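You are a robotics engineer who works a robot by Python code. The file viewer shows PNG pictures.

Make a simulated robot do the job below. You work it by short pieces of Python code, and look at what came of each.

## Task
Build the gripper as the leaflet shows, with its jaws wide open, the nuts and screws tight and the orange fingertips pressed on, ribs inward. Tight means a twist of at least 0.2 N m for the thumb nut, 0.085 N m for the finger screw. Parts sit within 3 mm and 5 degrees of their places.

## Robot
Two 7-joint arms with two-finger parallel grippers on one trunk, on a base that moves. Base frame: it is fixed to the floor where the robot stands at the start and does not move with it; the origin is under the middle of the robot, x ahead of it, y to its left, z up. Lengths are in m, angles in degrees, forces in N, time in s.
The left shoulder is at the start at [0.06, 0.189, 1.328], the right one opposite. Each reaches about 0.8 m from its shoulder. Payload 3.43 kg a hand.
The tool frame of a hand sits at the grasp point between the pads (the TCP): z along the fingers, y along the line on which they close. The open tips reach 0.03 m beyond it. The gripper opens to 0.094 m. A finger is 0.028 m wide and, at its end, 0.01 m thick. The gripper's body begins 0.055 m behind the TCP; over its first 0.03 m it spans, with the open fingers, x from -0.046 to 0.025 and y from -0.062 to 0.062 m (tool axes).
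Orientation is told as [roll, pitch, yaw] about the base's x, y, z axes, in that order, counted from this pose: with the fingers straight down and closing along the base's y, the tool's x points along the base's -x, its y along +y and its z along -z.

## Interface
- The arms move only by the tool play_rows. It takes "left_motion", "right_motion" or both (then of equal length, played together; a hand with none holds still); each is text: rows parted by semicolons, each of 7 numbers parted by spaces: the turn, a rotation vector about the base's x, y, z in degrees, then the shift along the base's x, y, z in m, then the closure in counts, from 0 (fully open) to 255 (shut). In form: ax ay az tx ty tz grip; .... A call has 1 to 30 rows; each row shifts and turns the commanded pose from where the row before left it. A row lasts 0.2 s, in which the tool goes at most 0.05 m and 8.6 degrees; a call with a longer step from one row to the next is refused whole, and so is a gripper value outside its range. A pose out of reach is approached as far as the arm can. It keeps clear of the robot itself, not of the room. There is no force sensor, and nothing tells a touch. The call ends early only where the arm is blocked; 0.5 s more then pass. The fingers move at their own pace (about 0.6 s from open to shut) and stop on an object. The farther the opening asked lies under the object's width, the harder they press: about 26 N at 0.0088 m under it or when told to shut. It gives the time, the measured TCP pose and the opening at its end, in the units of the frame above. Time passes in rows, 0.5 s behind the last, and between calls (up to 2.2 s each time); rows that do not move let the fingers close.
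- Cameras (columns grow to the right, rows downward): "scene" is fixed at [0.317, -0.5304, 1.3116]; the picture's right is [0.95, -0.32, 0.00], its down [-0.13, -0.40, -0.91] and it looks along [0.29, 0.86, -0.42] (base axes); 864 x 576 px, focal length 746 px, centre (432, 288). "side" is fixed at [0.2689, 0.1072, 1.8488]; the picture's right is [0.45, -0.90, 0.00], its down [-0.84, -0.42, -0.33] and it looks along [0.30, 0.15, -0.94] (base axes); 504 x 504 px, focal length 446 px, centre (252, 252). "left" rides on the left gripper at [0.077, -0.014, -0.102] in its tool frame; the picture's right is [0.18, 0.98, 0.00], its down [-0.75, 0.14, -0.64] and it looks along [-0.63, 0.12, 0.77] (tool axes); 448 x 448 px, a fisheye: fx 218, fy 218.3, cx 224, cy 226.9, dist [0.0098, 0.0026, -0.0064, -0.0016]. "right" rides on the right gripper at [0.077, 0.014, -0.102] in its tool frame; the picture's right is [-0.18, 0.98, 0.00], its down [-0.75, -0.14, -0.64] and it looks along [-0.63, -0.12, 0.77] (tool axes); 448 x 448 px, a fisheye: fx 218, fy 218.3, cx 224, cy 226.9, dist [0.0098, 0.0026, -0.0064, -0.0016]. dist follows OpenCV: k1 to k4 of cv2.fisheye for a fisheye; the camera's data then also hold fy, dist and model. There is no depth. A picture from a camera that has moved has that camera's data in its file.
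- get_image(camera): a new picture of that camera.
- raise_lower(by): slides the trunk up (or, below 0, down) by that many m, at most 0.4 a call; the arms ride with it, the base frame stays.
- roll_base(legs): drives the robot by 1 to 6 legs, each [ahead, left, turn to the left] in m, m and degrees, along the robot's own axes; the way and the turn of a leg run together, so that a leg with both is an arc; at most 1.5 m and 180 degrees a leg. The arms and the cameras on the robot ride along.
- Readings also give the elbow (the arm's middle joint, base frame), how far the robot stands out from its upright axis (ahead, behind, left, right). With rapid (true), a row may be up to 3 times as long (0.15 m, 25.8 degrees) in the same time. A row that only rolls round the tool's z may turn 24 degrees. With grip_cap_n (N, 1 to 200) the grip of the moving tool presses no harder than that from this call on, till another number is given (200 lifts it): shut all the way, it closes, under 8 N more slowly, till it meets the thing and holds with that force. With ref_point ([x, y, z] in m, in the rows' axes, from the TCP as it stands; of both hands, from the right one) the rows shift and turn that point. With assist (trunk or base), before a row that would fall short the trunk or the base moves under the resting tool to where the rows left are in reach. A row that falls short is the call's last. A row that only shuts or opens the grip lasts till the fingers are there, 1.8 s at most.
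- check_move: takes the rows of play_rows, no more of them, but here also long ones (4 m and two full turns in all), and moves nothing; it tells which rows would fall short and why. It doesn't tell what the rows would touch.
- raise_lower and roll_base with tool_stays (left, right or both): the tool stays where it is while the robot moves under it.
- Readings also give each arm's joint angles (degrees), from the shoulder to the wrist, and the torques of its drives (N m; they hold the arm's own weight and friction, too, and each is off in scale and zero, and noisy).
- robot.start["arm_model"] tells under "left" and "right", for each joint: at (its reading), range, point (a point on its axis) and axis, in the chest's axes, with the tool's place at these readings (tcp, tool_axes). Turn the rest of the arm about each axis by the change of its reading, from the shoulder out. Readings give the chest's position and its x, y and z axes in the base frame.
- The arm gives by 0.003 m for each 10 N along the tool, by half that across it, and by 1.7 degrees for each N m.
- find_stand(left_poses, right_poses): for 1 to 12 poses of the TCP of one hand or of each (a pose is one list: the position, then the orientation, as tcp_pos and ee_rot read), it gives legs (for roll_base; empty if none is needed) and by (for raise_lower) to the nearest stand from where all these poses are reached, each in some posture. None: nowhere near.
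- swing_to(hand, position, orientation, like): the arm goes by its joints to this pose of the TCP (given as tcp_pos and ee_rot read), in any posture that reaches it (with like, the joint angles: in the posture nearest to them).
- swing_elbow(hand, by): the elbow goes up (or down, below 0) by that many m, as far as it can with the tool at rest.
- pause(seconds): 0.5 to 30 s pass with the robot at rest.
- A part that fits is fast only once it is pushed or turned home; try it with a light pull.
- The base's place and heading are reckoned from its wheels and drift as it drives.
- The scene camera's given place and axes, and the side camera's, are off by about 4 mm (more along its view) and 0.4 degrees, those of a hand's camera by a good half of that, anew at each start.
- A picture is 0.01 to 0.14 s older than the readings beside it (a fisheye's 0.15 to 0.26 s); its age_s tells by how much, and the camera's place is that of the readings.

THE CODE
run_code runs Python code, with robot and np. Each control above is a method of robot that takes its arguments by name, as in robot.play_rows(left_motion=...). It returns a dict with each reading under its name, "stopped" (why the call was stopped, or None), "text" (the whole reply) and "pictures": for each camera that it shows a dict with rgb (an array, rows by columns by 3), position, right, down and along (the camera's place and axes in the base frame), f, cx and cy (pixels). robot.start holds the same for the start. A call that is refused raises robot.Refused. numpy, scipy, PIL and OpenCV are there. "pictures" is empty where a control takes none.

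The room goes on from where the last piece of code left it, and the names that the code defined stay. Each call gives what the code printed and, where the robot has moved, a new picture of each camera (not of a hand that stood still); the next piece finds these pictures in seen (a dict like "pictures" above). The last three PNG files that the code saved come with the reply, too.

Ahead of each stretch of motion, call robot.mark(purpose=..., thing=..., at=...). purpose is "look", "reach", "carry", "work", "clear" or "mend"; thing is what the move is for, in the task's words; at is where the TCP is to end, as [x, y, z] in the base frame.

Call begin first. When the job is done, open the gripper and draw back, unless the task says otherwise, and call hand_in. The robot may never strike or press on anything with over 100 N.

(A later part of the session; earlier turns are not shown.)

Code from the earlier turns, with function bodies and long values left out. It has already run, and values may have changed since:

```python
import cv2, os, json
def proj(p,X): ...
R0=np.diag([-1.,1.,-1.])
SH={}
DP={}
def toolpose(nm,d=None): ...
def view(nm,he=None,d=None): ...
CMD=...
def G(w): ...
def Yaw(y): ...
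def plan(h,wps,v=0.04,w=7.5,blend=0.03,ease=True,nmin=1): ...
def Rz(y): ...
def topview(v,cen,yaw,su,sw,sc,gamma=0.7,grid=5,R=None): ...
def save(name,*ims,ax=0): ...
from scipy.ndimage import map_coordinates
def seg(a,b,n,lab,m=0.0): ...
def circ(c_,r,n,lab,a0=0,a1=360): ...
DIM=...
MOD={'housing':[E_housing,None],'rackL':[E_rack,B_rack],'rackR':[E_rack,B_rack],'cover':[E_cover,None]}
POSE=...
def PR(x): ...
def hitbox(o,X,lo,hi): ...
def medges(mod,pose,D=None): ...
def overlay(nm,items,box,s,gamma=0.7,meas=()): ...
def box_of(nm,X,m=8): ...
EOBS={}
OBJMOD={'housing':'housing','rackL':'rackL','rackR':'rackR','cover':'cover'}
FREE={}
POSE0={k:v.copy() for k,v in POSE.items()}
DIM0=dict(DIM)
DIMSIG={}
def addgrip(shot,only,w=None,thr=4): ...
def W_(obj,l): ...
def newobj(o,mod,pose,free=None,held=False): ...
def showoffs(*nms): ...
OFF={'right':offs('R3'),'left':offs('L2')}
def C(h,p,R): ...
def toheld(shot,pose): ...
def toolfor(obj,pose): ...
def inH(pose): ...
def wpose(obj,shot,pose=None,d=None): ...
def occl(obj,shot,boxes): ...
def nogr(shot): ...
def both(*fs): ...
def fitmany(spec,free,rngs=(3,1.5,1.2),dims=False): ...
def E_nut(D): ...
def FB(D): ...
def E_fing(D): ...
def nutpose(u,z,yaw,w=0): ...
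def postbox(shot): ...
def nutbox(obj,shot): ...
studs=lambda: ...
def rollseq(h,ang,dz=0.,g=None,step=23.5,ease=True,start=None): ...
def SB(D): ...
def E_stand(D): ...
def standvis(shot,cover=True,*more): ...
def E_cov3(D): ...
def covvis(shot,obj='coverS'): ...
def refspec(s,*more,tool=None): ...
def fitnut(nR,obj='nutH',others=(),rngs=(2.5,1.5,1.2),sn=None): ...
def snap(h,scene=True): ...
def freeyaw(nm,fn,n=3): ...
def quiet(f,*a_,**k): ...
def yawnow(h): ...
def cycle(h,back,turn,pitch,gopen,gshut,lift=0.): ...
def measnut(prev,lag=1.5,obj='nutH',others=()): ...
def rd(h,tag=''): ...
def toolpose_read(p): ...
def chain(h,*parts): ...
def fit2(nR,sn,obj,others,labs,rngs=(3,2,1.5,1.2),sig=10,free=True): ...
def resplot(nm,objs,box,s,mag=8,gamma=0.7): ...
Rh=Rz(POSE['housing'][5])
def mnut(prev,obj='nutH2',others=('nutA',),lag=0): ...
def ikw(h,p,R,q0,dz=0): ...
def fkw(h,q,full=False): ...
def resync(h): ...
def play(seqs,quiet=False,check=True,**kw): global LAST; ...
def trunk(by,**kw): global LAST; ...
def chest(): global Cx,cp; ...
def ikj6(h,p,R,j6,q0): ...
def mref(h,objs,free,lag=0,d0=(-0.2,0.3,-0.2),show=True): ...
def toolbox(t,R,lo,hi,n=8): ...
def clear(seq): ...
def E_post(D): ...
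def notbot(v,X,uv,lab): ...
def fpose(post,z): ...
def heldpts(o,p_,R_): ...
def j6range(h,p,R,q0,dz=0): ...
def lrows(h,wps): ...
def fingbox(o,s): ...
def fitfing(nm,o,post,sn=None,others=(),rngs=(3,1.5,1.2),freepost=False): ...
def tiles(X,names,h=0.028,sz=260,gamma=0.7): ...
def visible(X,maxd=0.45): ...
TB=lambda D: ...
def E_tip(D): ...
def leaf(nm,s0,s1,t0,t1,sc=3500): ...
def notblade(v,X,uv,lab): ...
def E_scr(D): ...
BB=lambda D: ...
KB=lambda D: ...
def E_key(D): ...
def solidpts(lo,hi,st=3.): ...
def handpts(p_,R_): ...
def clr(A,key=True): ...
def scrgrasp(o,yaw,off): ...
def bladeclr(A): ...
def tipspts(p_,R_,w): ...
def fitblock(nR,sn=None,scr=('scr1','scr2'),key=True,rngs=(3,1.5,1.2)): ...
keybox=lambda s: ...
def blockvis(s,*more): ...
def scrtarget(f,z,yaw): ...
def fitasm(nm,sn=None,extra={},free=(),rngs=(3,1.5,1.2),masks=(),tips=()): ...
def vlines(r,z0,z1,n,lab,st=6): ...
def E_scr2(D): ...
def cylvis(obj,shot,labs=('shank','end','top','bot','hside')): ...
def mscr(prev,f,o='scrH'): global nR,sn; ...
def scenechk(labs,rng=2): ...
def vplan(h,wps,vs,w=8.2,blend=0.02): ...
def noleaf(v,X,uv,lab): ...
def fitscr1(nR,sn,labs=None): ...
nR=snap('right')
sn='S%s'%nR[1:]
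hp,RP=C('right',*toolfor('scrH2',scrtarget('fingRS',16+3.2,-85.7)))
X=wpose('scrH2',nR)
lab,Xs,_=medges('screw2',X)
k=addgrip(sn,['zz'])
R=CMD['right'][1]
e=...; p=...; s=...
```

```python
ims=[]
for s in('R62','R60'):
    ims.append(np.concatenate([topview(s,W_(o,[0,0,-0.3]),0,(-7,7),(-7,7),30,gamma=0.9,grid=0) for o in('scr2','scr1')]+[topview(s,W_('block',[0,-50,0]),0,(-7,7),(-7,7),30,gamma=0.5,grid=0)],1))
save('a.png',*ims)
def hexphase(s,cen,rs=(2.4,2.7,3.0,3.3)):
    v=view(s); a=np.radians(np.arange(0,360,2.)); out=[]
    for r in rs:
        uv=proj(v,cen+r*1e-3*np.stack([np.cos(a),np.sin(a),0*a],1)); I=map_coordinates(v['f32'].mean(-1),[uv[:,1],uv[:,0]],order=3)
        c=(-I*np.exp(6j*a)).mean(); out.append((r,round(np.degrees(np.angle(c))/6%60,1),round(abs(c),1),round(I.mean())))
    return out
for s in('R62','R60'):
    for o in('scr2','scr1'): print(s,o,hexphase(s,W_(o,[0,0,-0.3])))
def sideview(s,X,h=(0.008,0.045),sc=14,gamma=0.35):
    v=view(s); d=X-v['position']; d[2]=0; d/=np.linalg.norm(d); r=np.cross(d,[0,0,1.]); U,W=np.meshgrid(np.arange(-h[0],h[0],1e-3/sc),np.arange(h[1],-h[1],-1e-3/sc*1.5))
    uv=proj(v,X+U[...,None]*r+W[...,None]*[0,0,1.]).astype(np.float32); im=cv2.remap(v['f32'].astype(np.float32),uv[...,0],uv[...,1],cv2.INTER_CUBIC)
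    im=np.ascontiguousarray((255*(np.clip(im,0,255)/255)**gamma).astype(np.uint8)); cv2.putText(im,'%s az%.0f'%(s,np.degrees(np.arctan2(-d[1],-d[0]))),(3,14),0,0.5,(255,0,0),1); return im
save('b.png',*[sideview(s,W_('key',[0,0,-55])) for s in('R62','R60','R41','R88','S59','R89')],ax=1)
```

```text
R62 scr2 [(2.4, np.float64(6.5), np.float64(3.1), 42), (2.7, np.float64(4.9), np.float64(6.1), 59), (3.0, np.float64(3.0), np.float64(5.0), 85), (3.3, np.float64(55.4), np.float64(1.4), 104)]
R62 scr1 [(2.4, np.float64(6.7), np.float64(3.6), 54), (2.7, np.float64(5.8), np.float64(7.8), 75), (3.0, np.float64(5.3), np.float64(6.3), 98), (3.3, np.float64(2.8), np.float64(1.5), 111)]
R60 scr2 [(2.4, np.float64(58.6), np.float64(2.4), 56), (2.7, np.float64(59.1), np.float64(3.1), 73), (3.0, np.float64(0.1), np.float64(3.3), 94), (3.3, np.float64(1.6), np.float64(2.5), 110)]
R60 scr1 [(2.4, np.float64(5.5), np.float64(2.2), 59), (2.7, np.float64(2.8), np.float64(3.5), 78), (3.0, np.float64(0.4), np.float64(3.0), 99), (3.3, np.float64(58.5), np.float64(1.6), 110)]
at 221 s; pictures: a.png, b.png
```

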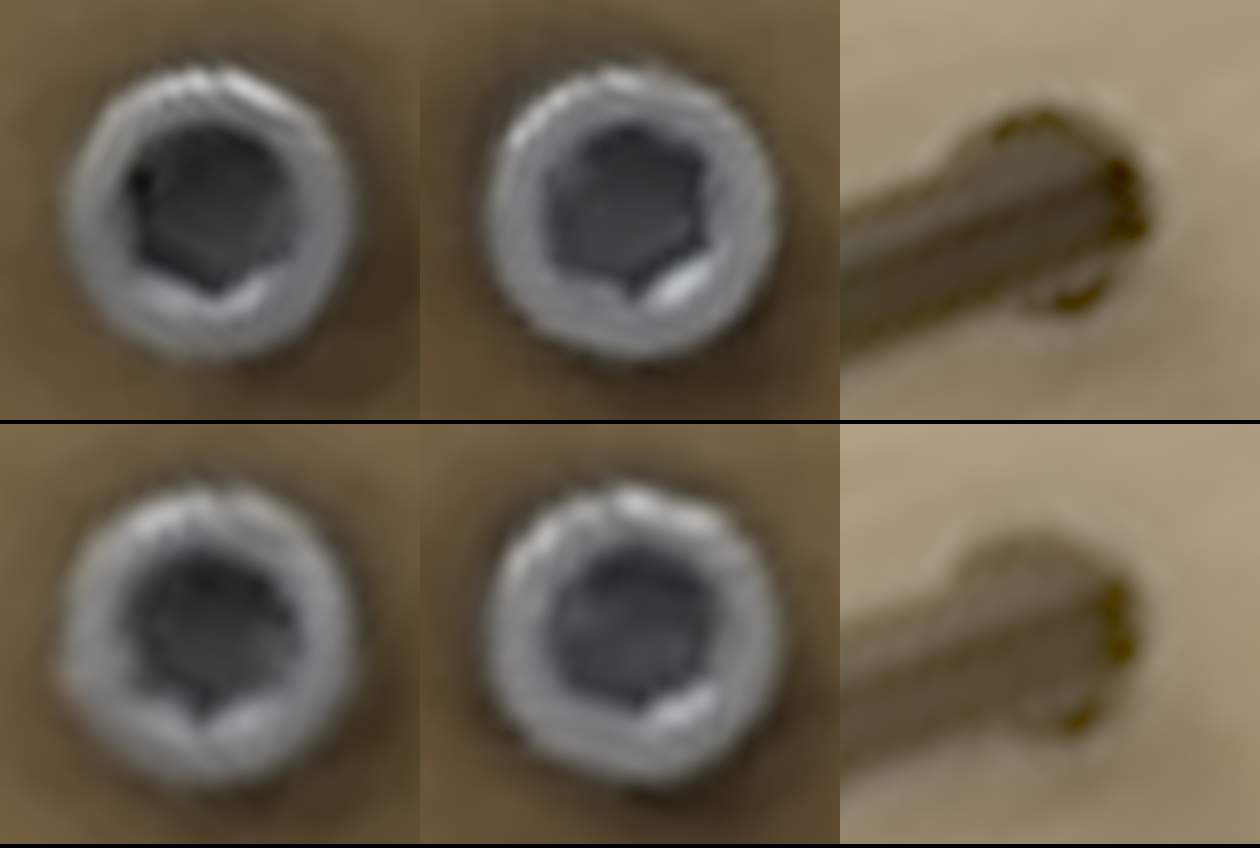

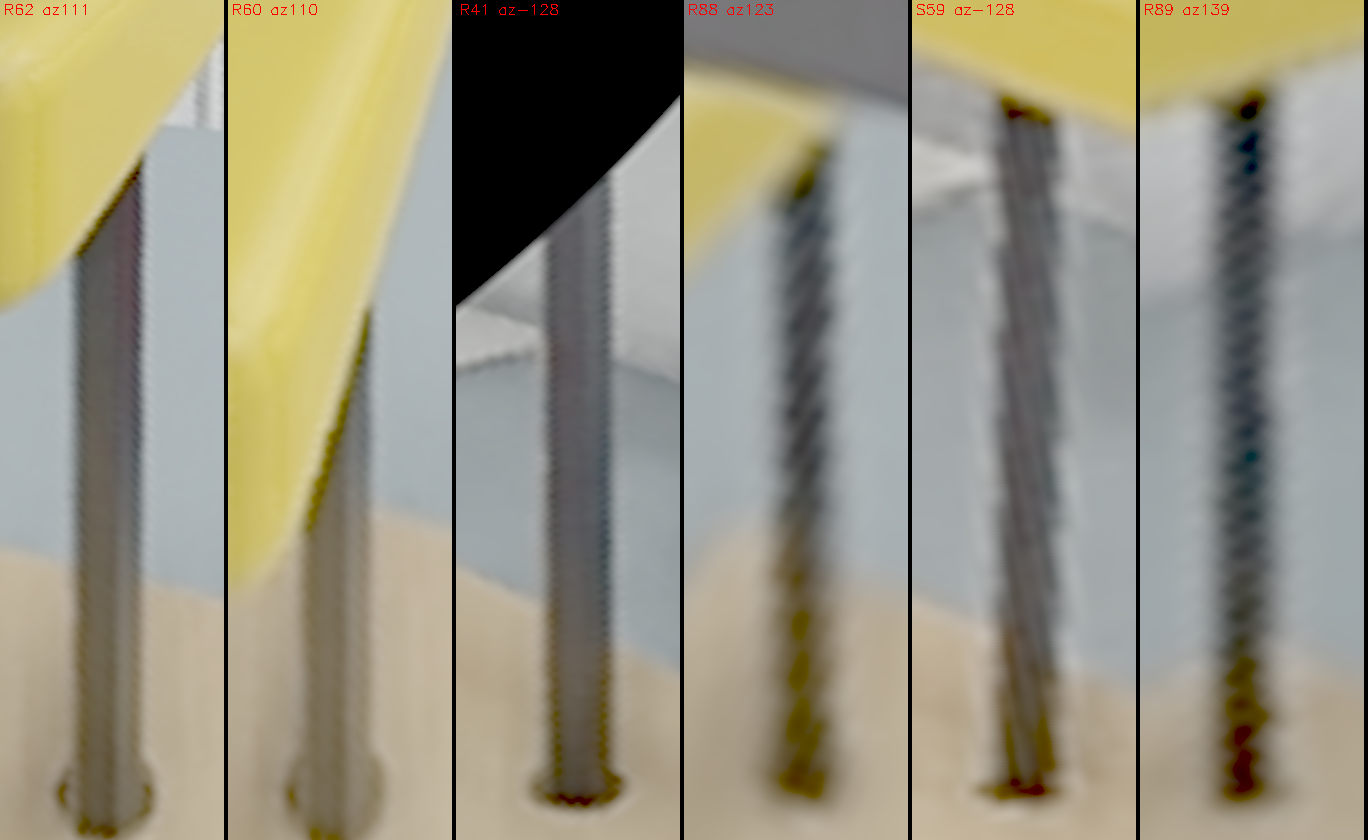

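```python
OFF['right']=(np.array([-0.3,0.3,-1.4])*1e-3,np.eye(3))
RK=Yaw(POSE['key'][5]-90); gK=W_('key',[0,0,-11.5]); hK=C('right',gK+[0,0,0.048],RK)[0]
p,R,_=CMD['right']
sR=chain('right',lambda:[(p+[0,0,0.0015],R,G(0.02))],lambda:vplan('right',[(p+[0,-0.001,0.02],None,G(0.02)),(p+[0.04,-0.02,0.05],None,G(0.022)),(hK+[-0.03,0.012,0.025],RK,G(0.03)),(hK,RK,G(0.03))],[0.018,0.03,0.038,0.014],blend=0.015)); sR+=[sR[-1]]*2
print(len(sR),np.array([clr(np.r_[handpts(*x[:2]),tipspts(*x[:2],30)]) for x in sR]).min(0),np.array([bladeclr(np.r_[handpts(*x[:2]),tipspts(*x[:2],20)]) for x in sR]).min(0))
robot.mark(purpose='reach',thing='hex key',at=hK.tolist())
play({'right':sR})
nR=snap('right'); sn='S%s'%nR[1:]; toolpose(nR); DP[nR]=np.array([0,0,-1.,0,0,0]); SH[nR]['sig']=1.5
k=addgrip(sn,['zz']); EOBS.pop(k)
save('a.png',overlay(nR,[('block',POSE['block']),('key',POSE['key'])],(160,20,300,260),5,0.7),overlay(sn,[(k[1],wpose(k[1],sn)),('key',POSE['key'])],box_of(sn,W_('key',[0,0,5])[None],36),11,0.7),ax=1)
X=scrtarget('fingRS',9.9,0); save('b.png',overlay(sn,[('screw',X)],box_of(sn,X[:3][None]*1e-3,18),18,0.7))
```

```text
15 [62.1 10.2] [65.3  4.8]
right t 224.4 cmd [0.808  0.1006 0.9648] [ -0.    -0.   -85.78] | read-cmd mm [-0.2  1.1  0.2] fk-cmd [-0.6  0.4 -0.1] rot [-0.01  0.1  -0.02] open 0.0299 
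   q [11.6, 43.6, 31.7, 58.2, 0.0, 46.5, 86.6] tq [0.68, -15.7, -8.48, -5.11, 0.0, -0.22, 0.0] chest [0.2181, 0.2682, 1.2094] stopped None
at 224 s; pictures: scene, right, side, a.png, b.png
```

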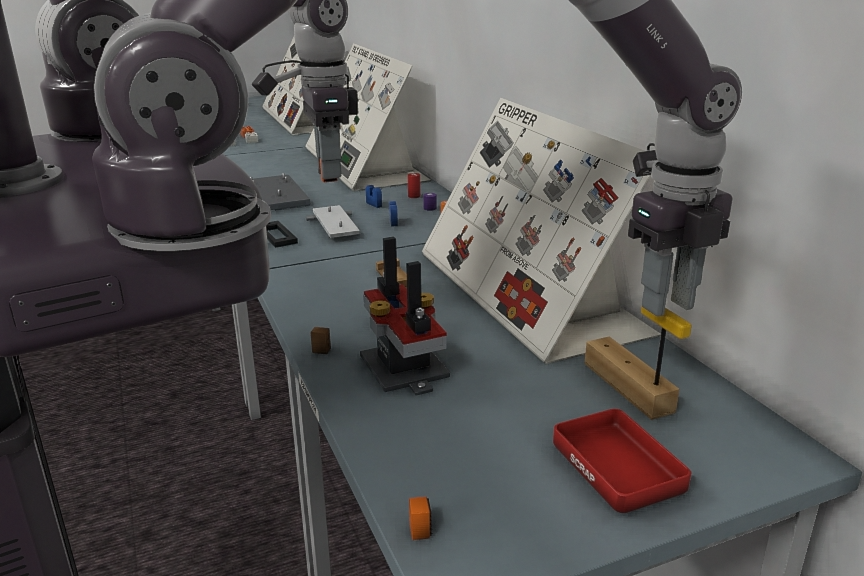

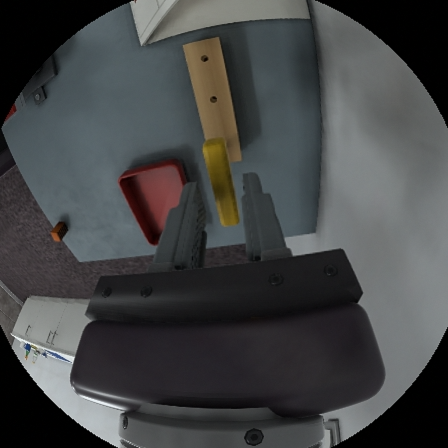

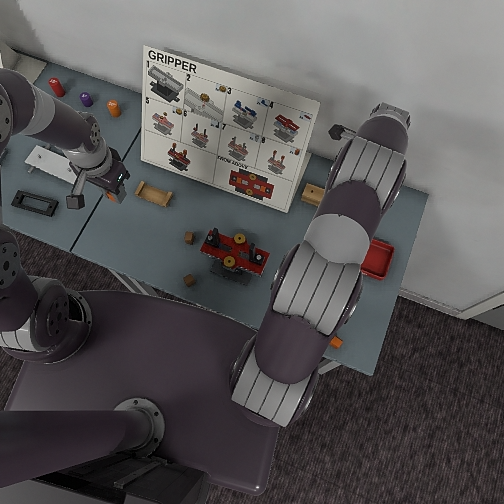

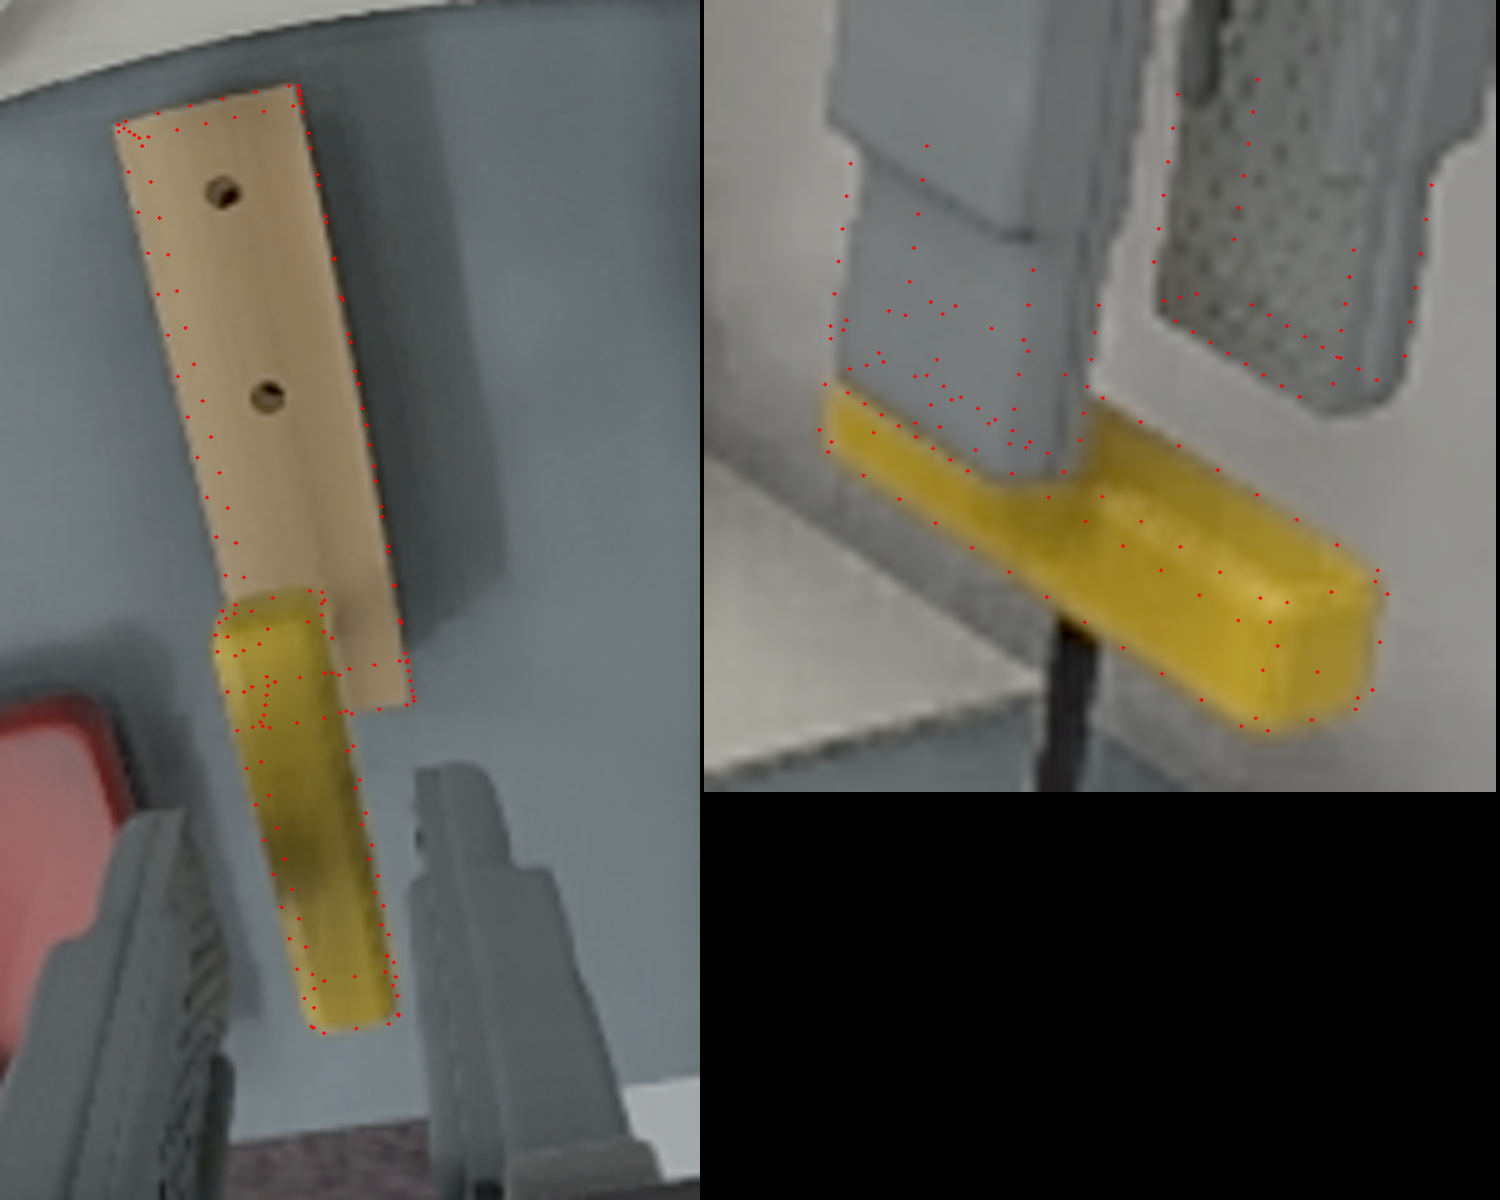

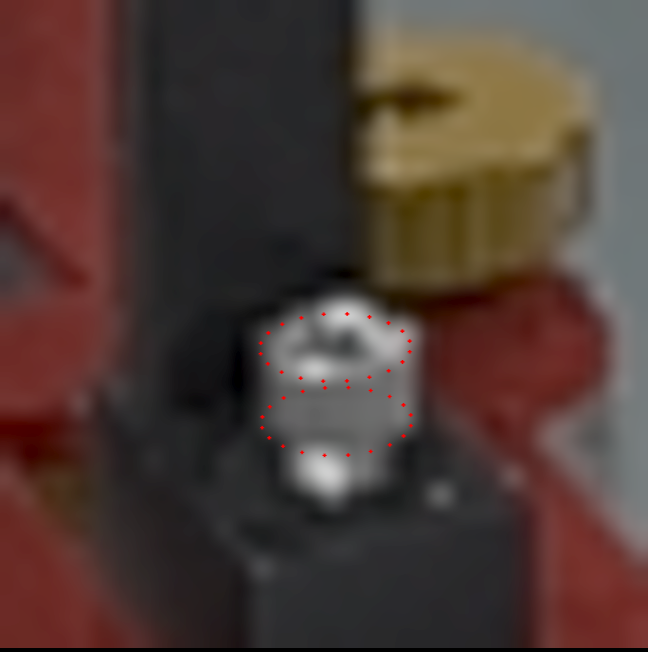

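```python
for k_,v in dict(k_u=7.9,k_w=35.,k_h=15.8,k_rho=2.2,k_r=2.88,k_L=115.).items(): DIM[k_]=v; DIM0[k_]=v; DIMSIG[k_]=1.0
DIMSIG['k_L']=8
def E_key2(D,normals=False):
    r=D['k_rho']; lo=np.array([-D['k_u']+r,-D['k_w']+r,-D['k_h']+r]); hi=np.array([D['k_u']-r,D['k_w']-r,-r]); B=np.array([lo,hi]); E=[]; N=[]
    for ax,nn in((0,4),(1,14),(2,4)):
        o=[k for k in range(3) if k!=ax]
        for i in(0,1):
            for j in(0,1):
                for ph in np.radians(np.arange(0,91,10)):
                    n=np.zeros(3); n[o[0]]=(2*i-1)*np.cos(ph); n[o[1]]=(2*j-1)*np.sin(ph)
                    a_=lo.copy(); b_=lo.copy(); b_[ax]=hi[ax]
                    for q in(a_,b_): q[o[0]]=B[i][o[0]]; q[o[1]]=B[j][o[1]]
                    E.append(seg(a_+n*r,b_+n*r,nn,'hdl')); N+=[n]*nn
    for a in np.radians(np.arange(0,360,60)):
        n=np.array([np.cos(a),np.sin(a),0]); E.append(seg(n*D['k_r']+[0,0,-D['k_h']-2],n*D['k_r']+[0,0,-D['k_L']+1.5],32,'shaft')); N+=[n]*32
    c=circ([0,0,-D['k_L']],2.2,16,'end'); E.append(c); N+=list((c[1]-[0,0,-D['k_L']])/2.2)
    return np.array(N) if normals else E
MOD['key2']=[E_key2,None]; KN=E_key2(DIM,True)
def keyvis(obj,shot,labs=('hdl','shaft'),zmin=-999):
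    def f(v,X,uv,lab):
        c_=wpose(obj,shot); R=PR(c_); L=(X*1e3-c_[:3])@R; o=R.T@(v['position']*1e3-c_[:3]); d=o-L; d/=np.linalg.norm(d,axis=1)[:,None]; k=(KN*d).sum(1)
        T=medges('key2',np.zeros(6))[2]; dp=np.sqrt(1-(T*d).sum(1)**2); k=k/np.maximum(dp,0.05)
        ok=((lab=='hdl')&(np.abs(k)<=0.0873)&(dp>0.25))|((lab=='shaft')&(np.abs(k)<=0.5))|((lab=='end')&(k>0.4))
        ok&=(lab=='hdl')|~hitbox(o,L,np.array([-DIM['k_u']-.3,-DIM['k_w']-.3,-DIM['k_h']-.3]),np.array([DIM['k_u']+.3,DIM['k_w']+.3,.3]))
        return ok&np.isin(lab,labs)&(X[:,2]>zmin)
    return f
OBJMOD['key']='key2'; POSE['key'][2]=927.6; POSE0['key']=POSE['key'].copy(); FREE['key']=[2,2,2,1,1,2]
for k in list(EOBS):
    if k[1]=='key': EOBS.pop(k)
sp={(s,'key'):dict(extra=keyvis('key',s,zmin=0.836),thr=8,nogrip=s[0]!='R') for s in('R60','R62','S59','R75','R76','R77',nR)}
sp[(nR,'block')]=dict(extra=blockvis(nR,keybox(nR)),thr=8)
for k in list(EOBS):
    if k[0] in('R75','R76','R77') and k[1].startswith('scr'): EOBS.pop(k)
fitmany(sp,['key'],(2.5,1.5,1.2),dims=['k_u','k_w','k_h','k_rho','k_r']); showoffs(nR)
print('key in block',(PR(POSE['block']).T@(POSE['key'][:3]-POSE['block'][:3])).round(2),'in tool',toheld(nR,POSE['key']).round(2))
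save('a.png',resplot(nR,['block','key'],(160,20,300,260),4,mag=4),resplot('R62',['key'],(0,90,140,290),5,mag=4),ax=1)
```

```text
DP {'R60': [-0.18, 1.0, -0.52, -0.02, 0.09, -0.03], 'R62': [-0.1, -0.26, -1.58, -0.01, 0.05, 0.03], 'R75': [0.43, -0.64, -0.9, 0.06, -0.03, -0.05], 'R76': [0.77, -0.06, -1.57, -0.02, 0.02, 0.0], 'R77': [-0.72, -0.13, -1.39, 0.03, -0.03, 0.04], 'R93': [0.79, 0.11, -0.45, -0.0, -0.01, 0.03]}
key [808.01 101.11 928.07  -0.05   0.02   4.19] sd [0.07 0.09 0.12 0.09 0.06 0.06]
{'k_u': 7.85, 'k_w': 35.92, 'k_h': 17.48, 'k_r': 2.61, 'k_rho': 3.51}
{('R60', 'fingR'): (64, 0.27), ('S59', 'fingR'): (58, 0.17), ('R62', 'fingR'): (66, 0.34), ('R60', 'scr1'): (15, 0.2), ('R60', 'scr2'): (17, 0.23), ('R60', 'block'): (36, 0.14), ('R62', 'scr1'): (17, 0.35), ('R62', 'scr2'): (16, 0.28), ('R62', 'block'): (41, 0.15), ('S59', 'scr1'): (20, 0.3), ('S59', 'scr2'): (20, 0.33), ('S59', 'block'): (51, 0.14), ('R75', 'block'): (4, 0.49), ('R76', 'block'): (11, 0.22), ('R77', 'block'): (13, 0.12), ('R60', 'key'): (64, 0.08), ('R62', 'key'): (82, 0.14), ('S59', 'key'): (91, 0.22), ('R75', 'key'): (48, 0.21), ('R76', 'key'): (40, 0.15), ('R77', 'key'): (54, 0.24), ('R93', 'key'): (58, 0.39), ('R93', 'block'): (36, 0.26)}
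R93 seen-cmd mm [ 0.76  0.45 -0.48] [ 0.    0.04 -0.11]
key in block [ -0.04 -50.22  96.06] in tool [ -0.08  -0.69 -36.26  -0.06  -0.03  90.09]
at 224 s; pictures: a.png
```

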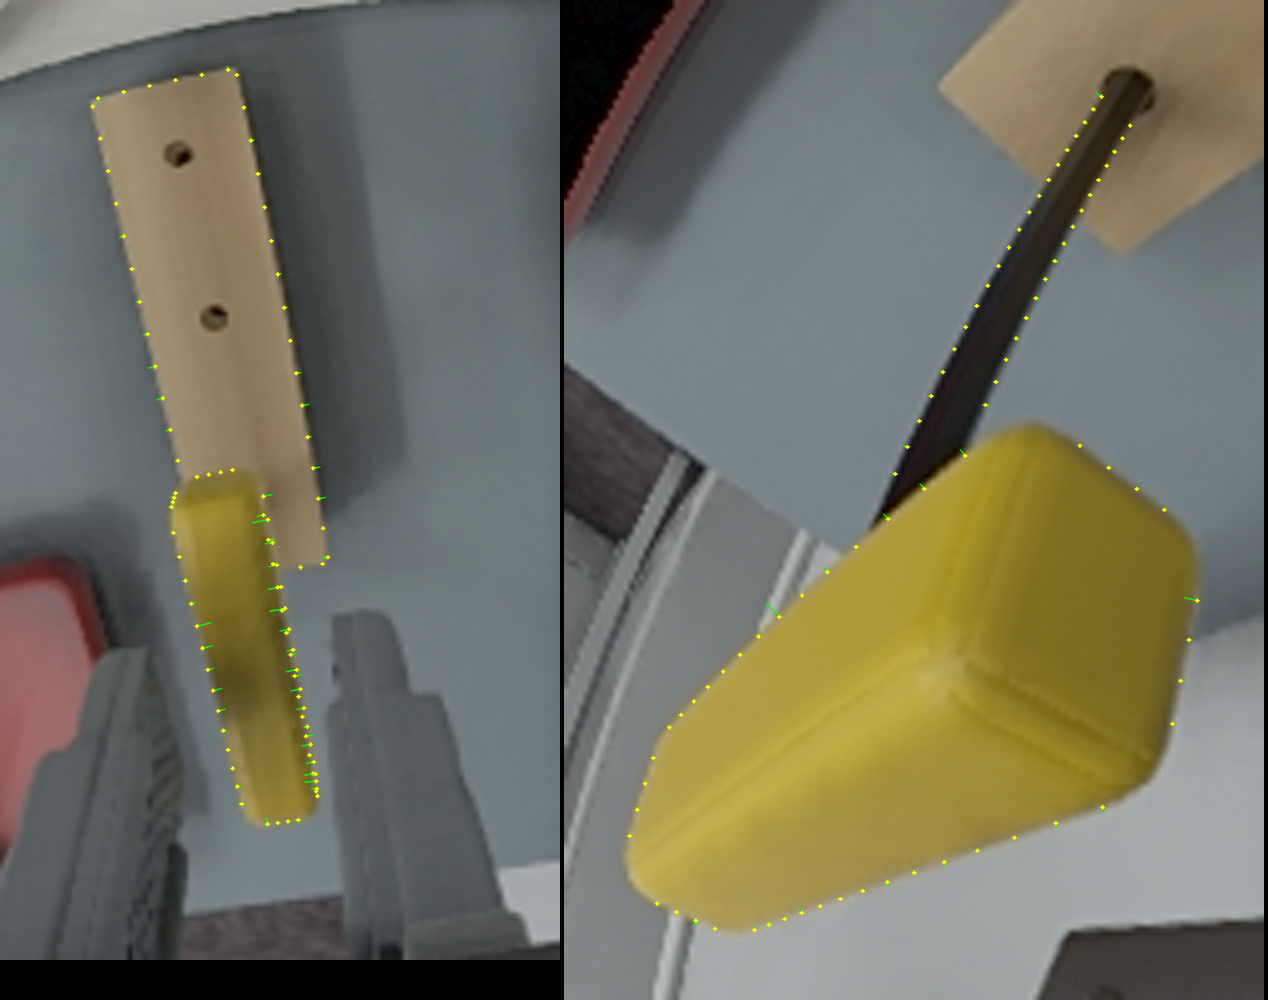

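```python
t=CMD['right'][0]+Rz(-85.8)@np.array([-0.1,-0.3,-50.6])*1e-3
robot.mark(purpose='reach',thing='hex key',at=t.tolist())
s=plan('right',[(t,None,G(0.026))],v=0.014); play({'right':s+[s[-1]]*2})
def mkey0(prev):
    global nR,sn
    nR=snap('right'); sn='S%s'%nR[1:]; toolpose(nR); DP[nR]=DP[prev].copy(); SH[nR]['sig']=1.5
    sp={(nR,'key'):dict(extra=keyvis('key',nR,zmin=0.836),thr=8),(nR,'block'):dict(extra=blockvis(nR,keybox(nR)),thr=8)}
    fitmany(sp,[],(3,1.5,1.2)); showoffs(nR); x=toheld(nR,POSE['key']); print('key in tool',x.round(2),'tip',(x[:3]+PR(x)@[0,0,-118]).round(2))
    save('a.png',resplot(nR,['block','key'],(160,20,300,290),4,mag=4))
keybox=lambda s:occl('key',s,[([-8.5,-36.5,-18],[8.5,36.5,0.5]),([-3,-3,-110],[3,3,0])])
mkey0(nR)
```

```text
right t 226.2 cmd [0.8077 0.1007 0.9142] [ -0.    -0.   -85.78] | read-cmd mm [-1.  -0.3  0.3] fk-cmd [-1.   0.1  1.4] rot [-0.11  0.09 -0.12] open 0.0261 
   q [11.6, 50.1, 32.4, 55.2, -0.1, 42.3, 86.8] tq [0.63, -15.33, -8.18, -5.13, -0.02, -0.19, -0.03] chest [0.218, 0.2682, 1.2094] stopped None
DP {'R94': [0.18, 0.03, -0.78, 0.02, 0.02, 0.01]}
{('R94', 'key'): (36, 0.22), ('R94', 'block'): (33, 0.16)}
R94 seen-cmd mm [-0.32  0.01 -0.39] [-0.06  0.11 -0.17]
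key in tool [-0.33  0.66 14.26  0.   -0.1  90.15] tip [  -0.33    0.86 -103.74]
at 226 s; pictures: scene, right, side, a.png
```

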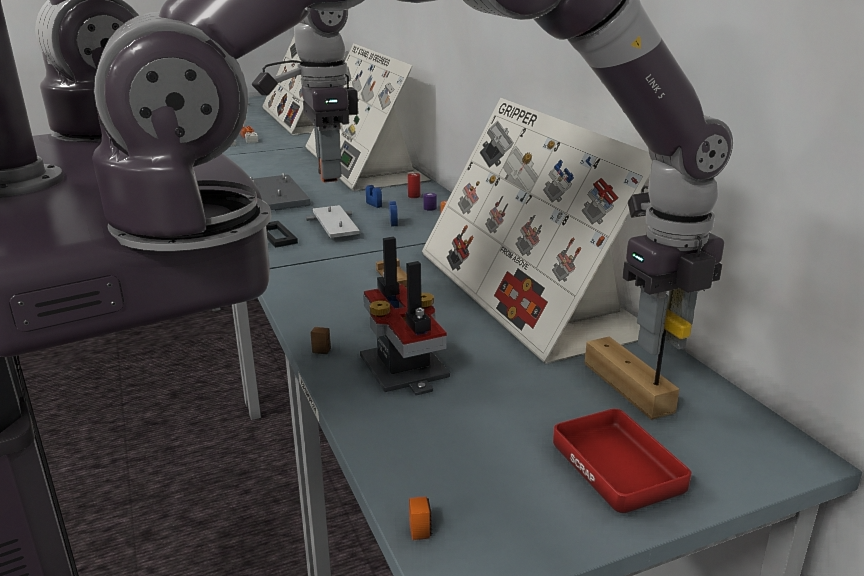

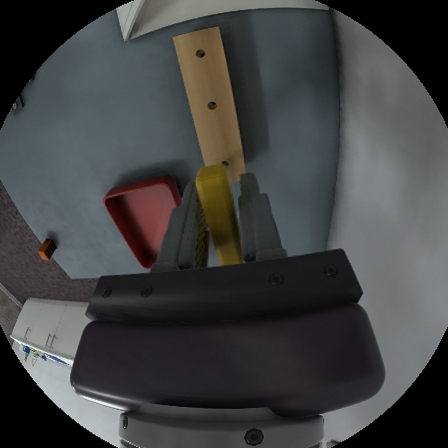

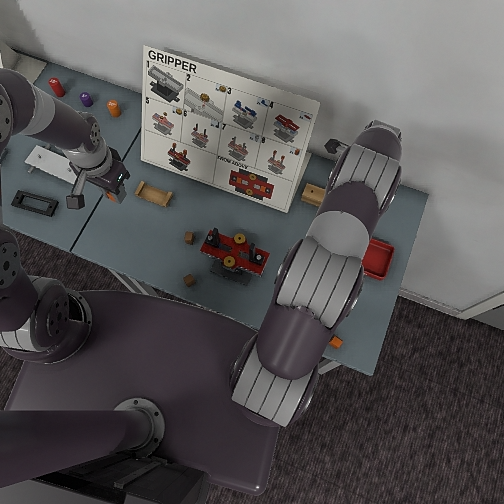

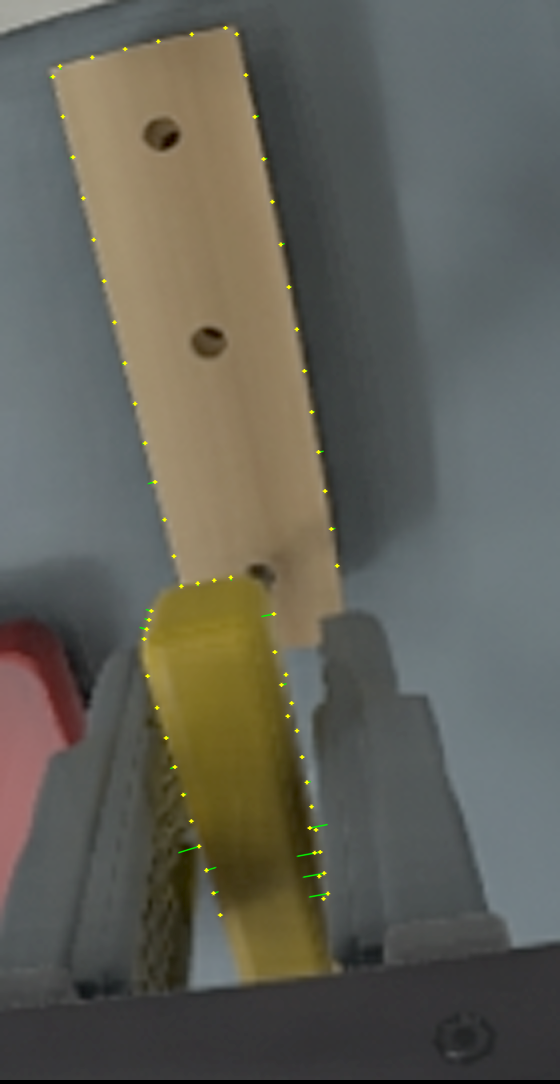

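```python
p=CMD['right'][0]+Rz(-85.8)@np.array([-0.25,0.55,0])*1e-3; R=CMD['right'][1]
robot.mark(purpose='carry',thing='hex key',at=(p+[0,0,0.06]).tolist())
play({'right':[(p,R,G(0.022)),(p,R,255)]}); KEYCMD=[CMD['right'][0].copy(),CMD['right'][1].copy()]
s=plan('right',[(p+[0,0,0.06],None,None)],v=0.014); play({'right':s+[s[-1]]*2})
prev=nR; nR=snap('right'); sn='S%s'%nR[1:]; toolpose(nR); DP[nR]=DP[prev].copy(); SH[nR]['sig']=1.5
newobj('keyH','key2',[-0.1,0,14.26,0,0,90],free=[0.6,0.4,0.6,0.6,0.6,0.4],held=True)
X=wpose('keyH',nR); lab,Xs,_=medges('key2',X)
save('a.png',overlay(sn,[Xs[keyvis('keyH',nR,('hdl','shaft','end'))(view(sn),Xs,None,lab)]],box_of(sn,np.array([X[:3]*1e-3,X[:3]*1e-3-[0,0,0.125]]),22),8,0.7),overlay(nR,[Xs[keyvis('keyH',nR,('hdl','shaft','end'))(view(nR),Xs,None,lab)]],(190,125,260,200),10,0.7),ax=1)
```

```text
right t 226.8 cmd [0.8082 0.101  0.9142] [ -0.    -0.   -85.78] | read-cmd mm [-0.5 -0.2  0.8] fk-cmd [0.2 0.7 1.5] rot [-0.11  0.19 -0.22] open 0.0195 
   q [11.5, 50.6, 32.0, 54.7, -0.1, 42.8, 86.8] tq [0.97, -15.16, -8.83, -5.6, -0.02, -0.21, -0.06] chest [0.2179, 0.2682, 1.2094] stopped None
right t 228.7 cmd [0.8082 0.101  0.9742] [ -0.    -0.   -85.78] | read-cmd mm [-0.5  1.3  0.4] fk-cmd [-0.6  0.6  0.7] rot [-0.11  0.19 -0.22] open 0.0195 
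   q [11.5, 42.7, 31.0, 58.8, -0.1, 47.6, 86.8] tq [1.09, -14.75, -8.67, -5.68, -0.02, -0.14, -0.06] chest [0.218, 0.2682, 1.2094] stopped None
at 229 s; pictures: scene, right, side, a.png
```

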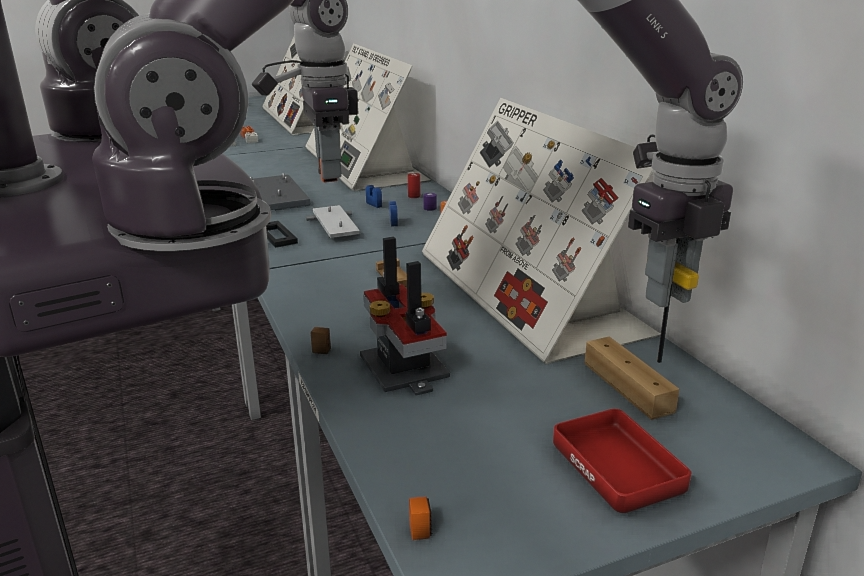

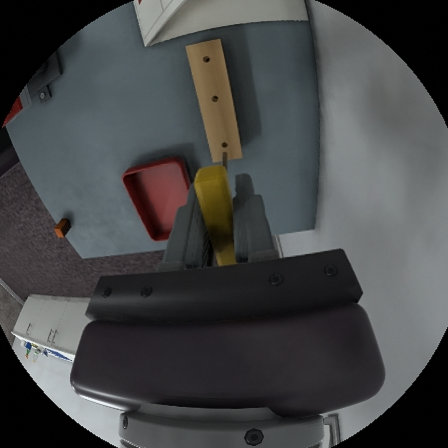

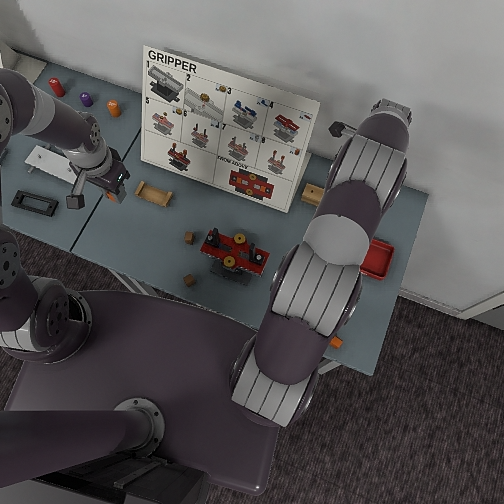

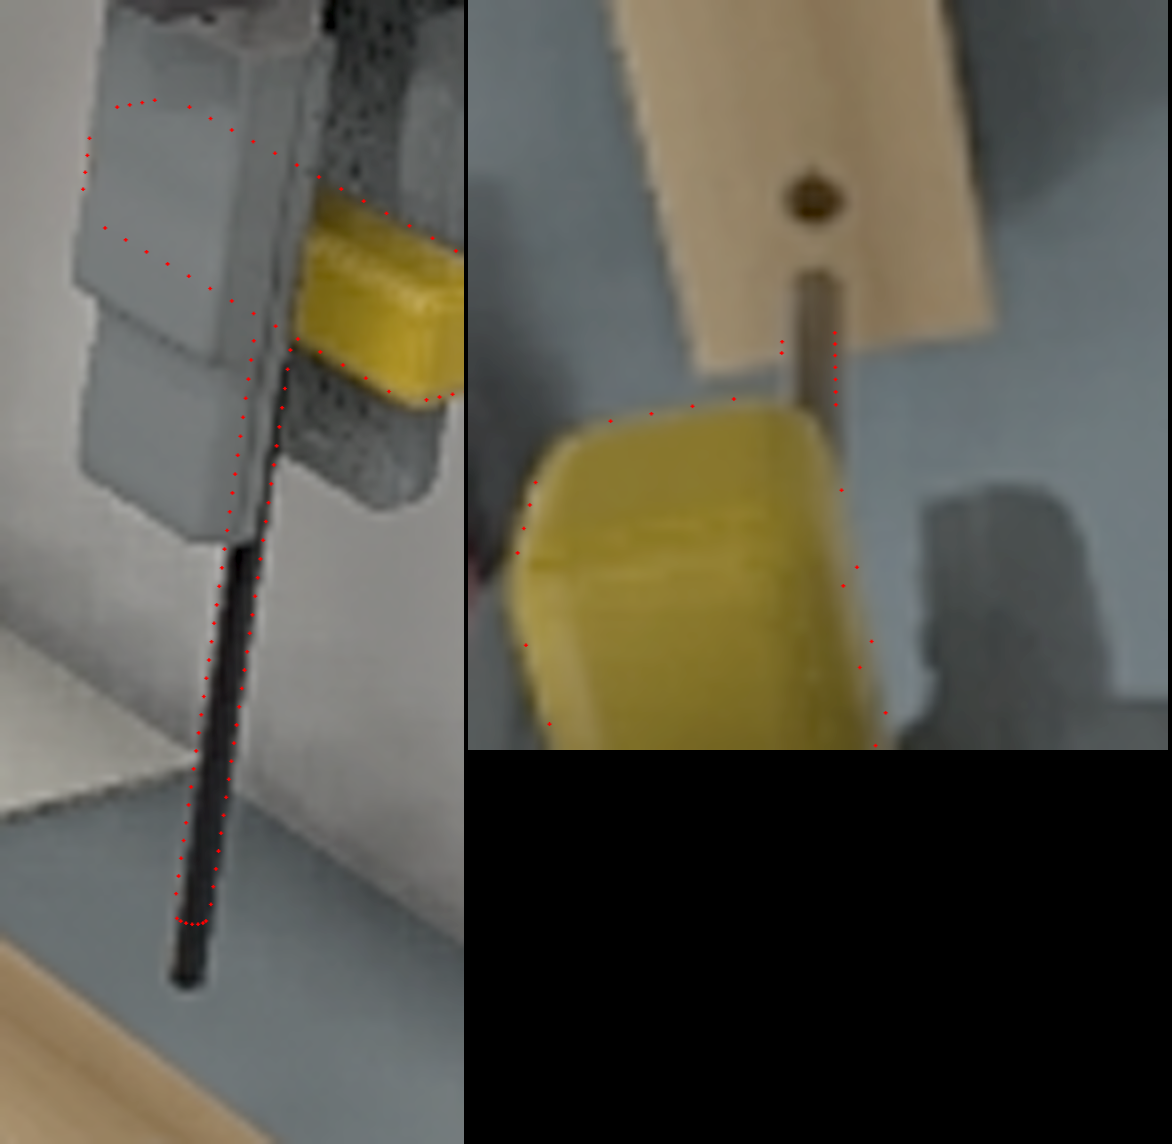

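```python
DIM['k_L']=126.; DIM0['k_L']=126.; DIM['k_r']=2.6
def keytip(o,shot=None):
    x=POSE[o] if shot is None else wpose(o,shot); return x[:3]+PR(x)@[0,0,-DIM['k_L']]
hk=lambda s:occl('keyH',s,[([-8.5,-36.5,-18],[8.5,36.5,0.5]),([-3.5,-3.5,-127],[3.5,3.5,0])])
sp={(nR,'keyH'):dict(extra=keyvis('keyH',nR,('hdl','shaft','end')),thr=8,nogrip=False),(nR,'block'):dict(extra=blockvis(nR,hk(nR)),thr=8),
    (sn,'keyH'):dict(extra=both(keyvis('keyH',nR,('hdl','shaft','end')),nogr(nR)),thr=8,nogrip=True)}
k=addgrip(sn,['foutR','toutR','tinL','boutL']); sp[k]=EOBS[k]
fitmany(sp,['keyH'],(2.5,1.5,1.2),dims=['k_L']); showoffs(nR); print('tip in tool',keytip('keyH').round(2))
X=wpose('keyH',nR)
save('a.png',resplot(sn,['keyH',k[1]],box_of(sn,np.array([X[:3]*1e-3,X[:3]*1e-3-[0,0,0.125]]),26),8,mag=3),resplot(nR,['keyH','block'],(190,125,260,220),10,mag=3),ax=1)
```

```text
DP {'R95': [0.01, -0.56, -1.42, 0.03, 0.03, 0.02]}
keyH [-0.21 -0.22 14.59  0.1  -0.66 89.89] sd [0.14 0.1  0.21 0.17 0.09 0.21]
{'k_L': 125.85}
{('S95', 'grip19.5'): (28, 0.29), ('R95', 'keyH'): (40, 0.2), ('R95', 'block'): (41, 0.17), ('S95', 'keyH'): (66, 0.19)}
R95 seen-cmd mm [-0.17  0.67 -1.19] [-0.03  0.25 -0.18]
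tip in tool [  -0.43    1.24 -111.26]
at 229 s; pictures: a.png
```

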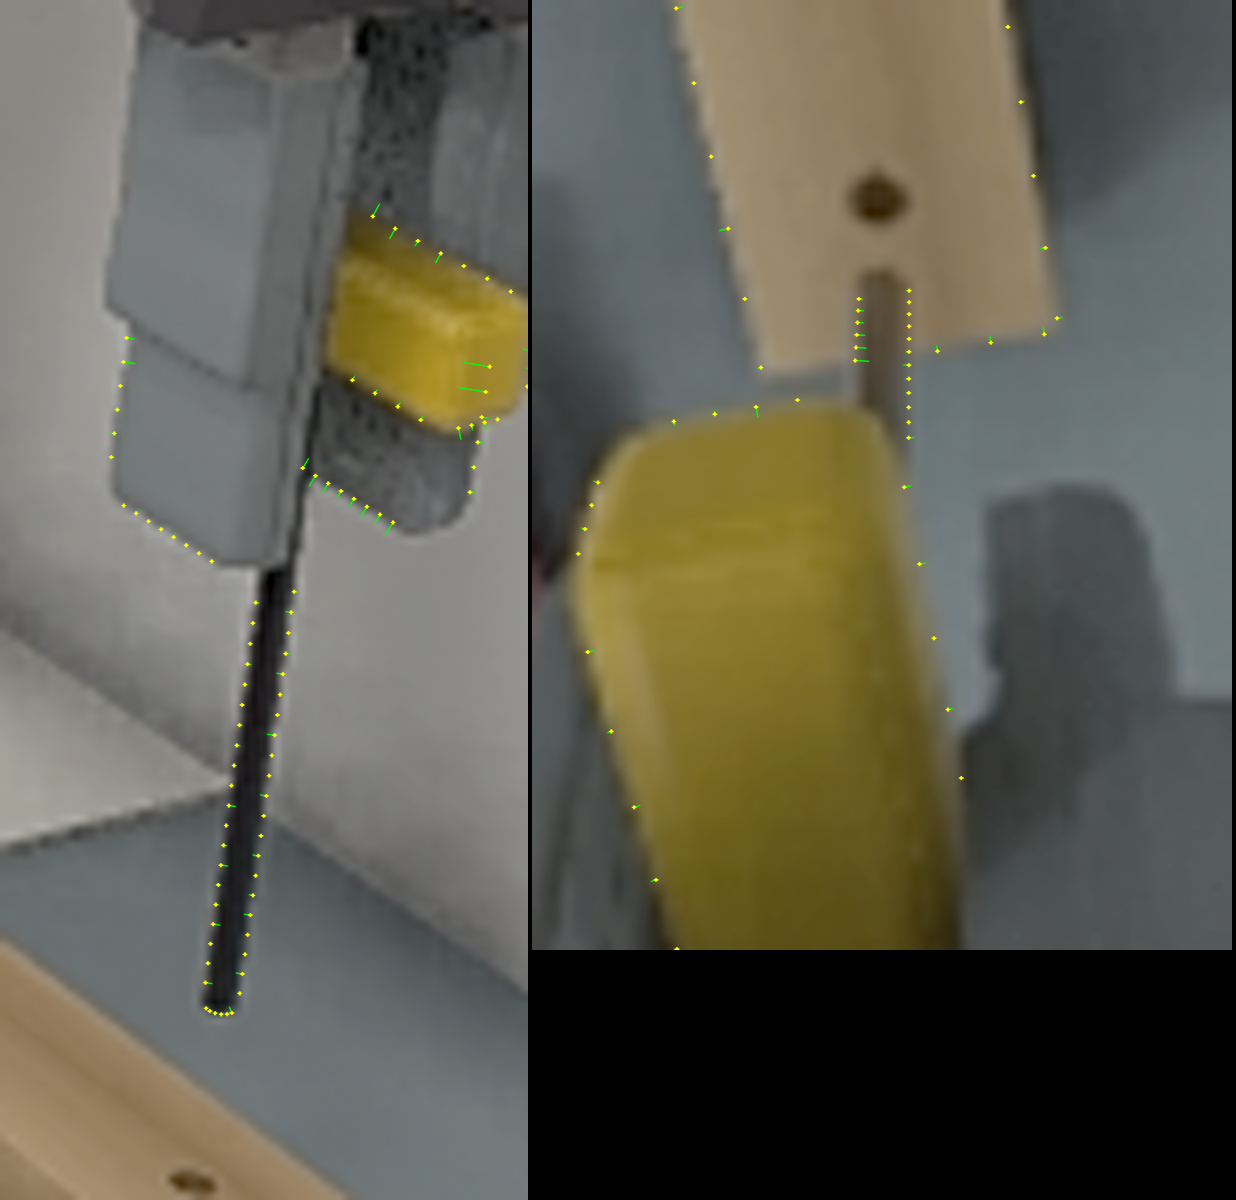

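```python
newobj('sR','screw2',scrtarget('fingRS',9.9,-13.4),free=[0.7,0.7,1,0,0,0]); newobj('sL','screw2',scrtarget('fingLS',9.9,4.2),free=[0.7,0.7,1,0,0,0])
def tcpfor(tip,yaw): return (np.array(tip)-Rz(yaw)@keytip('keyH'))*1e-3
OFF['right']=(np.array([-0.6,-0.3,-0.6])*1e-3,np.eye(3))
hp=tcpfor(POSE['sR'][:3]+[0,0,3.5],136.7)-OFF['right'][0]; RP=Yaw(136.7); print(hp)
p=CMD['right'][0]
s=vplan('right',[(p+[-0.03,0.01,0.04],Yaw(-55),None),([0.68,0.17,1.045],Yaw(30),None),(hp+[0.025,-0.012,0.018],Yaw(115),None),(hp+[0,0,0.008],RP,None),(hp,None,None)],[0.03,0.03,0.03,0.015,0.005],w=8.3,blend=0.02); s+=[s[-1]]
def keypts(p_,R_): return (np.linspace(POSE['keyH'][:3],keytip('keyH'),30)*1e-3)@(R_@R0).T+p_
print(len(s),np.array([bladeclr(keypts(*x[:2])) for x in s]).min(0),np.array([clr(handpts(*x[:2])) for x in s]).min(0)[0])
robot.mark(purpose='carry',thing='hex key',at=hp.tolist())
play({'right':s})
def mkey(prev,scr,scene=True,rngs=(2.5,1.5,1.2),show=True,lag=0,inside=False):
    global nR,sn
    nR=snap('right'); sn='S%s'%nR[1:]; toolpose(nR); DP[nR]=np.r_[DP[prev][:3]*0.5,0,0,0]; SH[nR]['tp']=(SH[nR]['tp'][0],Rz(lag)@SH[nR]['tp'][1])
    return fkey(scr,scene,rngs,show,inside)
def fkey(scr,scene=True,rngs=(2.5,1.5,1.2),show=True,inside=False):
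    f='fingRS' if scr=='sR' else 'fingLS'
    for o in('keyH',scr,f): POSE0[o]=POSE[o].copy()
    FREE['keyH']=[0.15,0.15,0.2,0.15,0.5,0.2]; FREE[f]=[0.2,1,0.1,0.2,0.2,0.3]; FREE[scr]=[0.5,1,1,0,0,0]
    sb=lambda s:occl(scr,s,[([-5.5,-5.5,-7],[5.5,5.5,0.5])]); zmin=POSE[scr][2]*1e-3+0.001
    onscr=lambda v,X,uv,lab:np.linalg.norm(uv-proj(v,POSE[scr][:3]*1e-3),axis=1)>0
    labs=('hdl','shaft') if inside else ('hdl','shaft','end')
    fb=lambda s:[fingbox(x,s) for x in('fingLS','fingRS')]
    bl=lambda s:both(*[occl(x,s,[([-8.2,-20.4,0],[8.2,-11.2,65])]) for x in('fingLS','fingRS')])
    ex={(nR,'keyH'):dict(extra=both(keyvis('keyH',nR,labs,zmin),bl(nR)),thr=5),(nR,scr):dict(extra=both(cylvis(scr,nR,('top','bot')),hk(nR),bl(nR)),thr=10)}
    if scene:
        ex[(sn,'keyH')]=dict(extra=both(keyvis('keyH',nR,labs,zmin),nogr(nR),bl(sn)),thr=5,nogrip=True)
        if scr=='sR': ex[(sn,scr)]=dict(extra=both(cylvis(scr,sn,('bot','hside')),hk(sn)),thr=10,nogrip=True)
    g=lambda r:fitasm(nR,extra=ex,free=['keyH',scr,f],rngs=r,masks=(hk(nR),sb(nR)))
    freeyaw(nR,lambda:quiet(g,rngs[:2]),2); sp=quiet(g,rngs[1:]); showoffs(nR)
    Rh_=PR(POSE['housing']); e=Rh_.T@(keytip('keyH',nR)-POSE[scr][:3])
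    print('tip in tool',keytip('keyH').round(2),'screw',inH(POSE[scr])[:3].round(2),'finger',inH(POSE[f])[:3].round(2),'\ntip from socket (u,w,z)',e.round(2),'key yaw %.1f'%wpose('keyH',nR)[5])
    if show:
        c=proj(view(nR),POSE[scr][:3]*1e-3).astype(int); X=wpose('keyH',nR)
        i1=resplot(nR,['keyH',scr,f],(c[0]-22,c[1]-22,c[0]+22,c[1]+24),14,mag=1,gamma=0.6)
        i2=resplot(sn,[k[1] for k in sp if k[0]==sn],box_of(sn,POSE[scr][:3][None]*1e-3+[0,0,0.012],23),14,mag=1,gamma=0.6) if scene else i1*0
        save('a.png',i1,i2,ax=1)
    return e
e=mkey(nR,'sR')
```

```text
[0.5585 0.2342 1.0257]
31 [99.4 11.3] 75.5
right t 235.2 cmd [0.5585 0.2342 1.0257] [ -0.   -0.  136.7] | read-cmd mm [-0.7  0.2 -0.1] fk-cmd [-2.  -0.2  1.6] rot [ 0.07 -0.07 -0.1 ] open 0.0194 
   q [-17.4, -4.0, 49.4, 107.8, 0.4, 26.7, -107.2] tq [0.83, -7.23, -6.73, -3.89, -0.05, -0.1, -0.03] chest [0.2164, 0.2682, 1.2126] stopped None
R96 seen-cmd mm [-1.17 -0.34  0.1 ] [ 0.23  0.09 -0.1 ]
tip in tool [  -0.59    1.42 -111.34] screw [  0.09 -60.25  34.03] finger [ -0.18 -60.05  23.73] 
tip from socket (u,w,z) [-0.95  0.24  3.71] key yaw -133.6
at 235 s; pictures: scene, right, side, a.png
```

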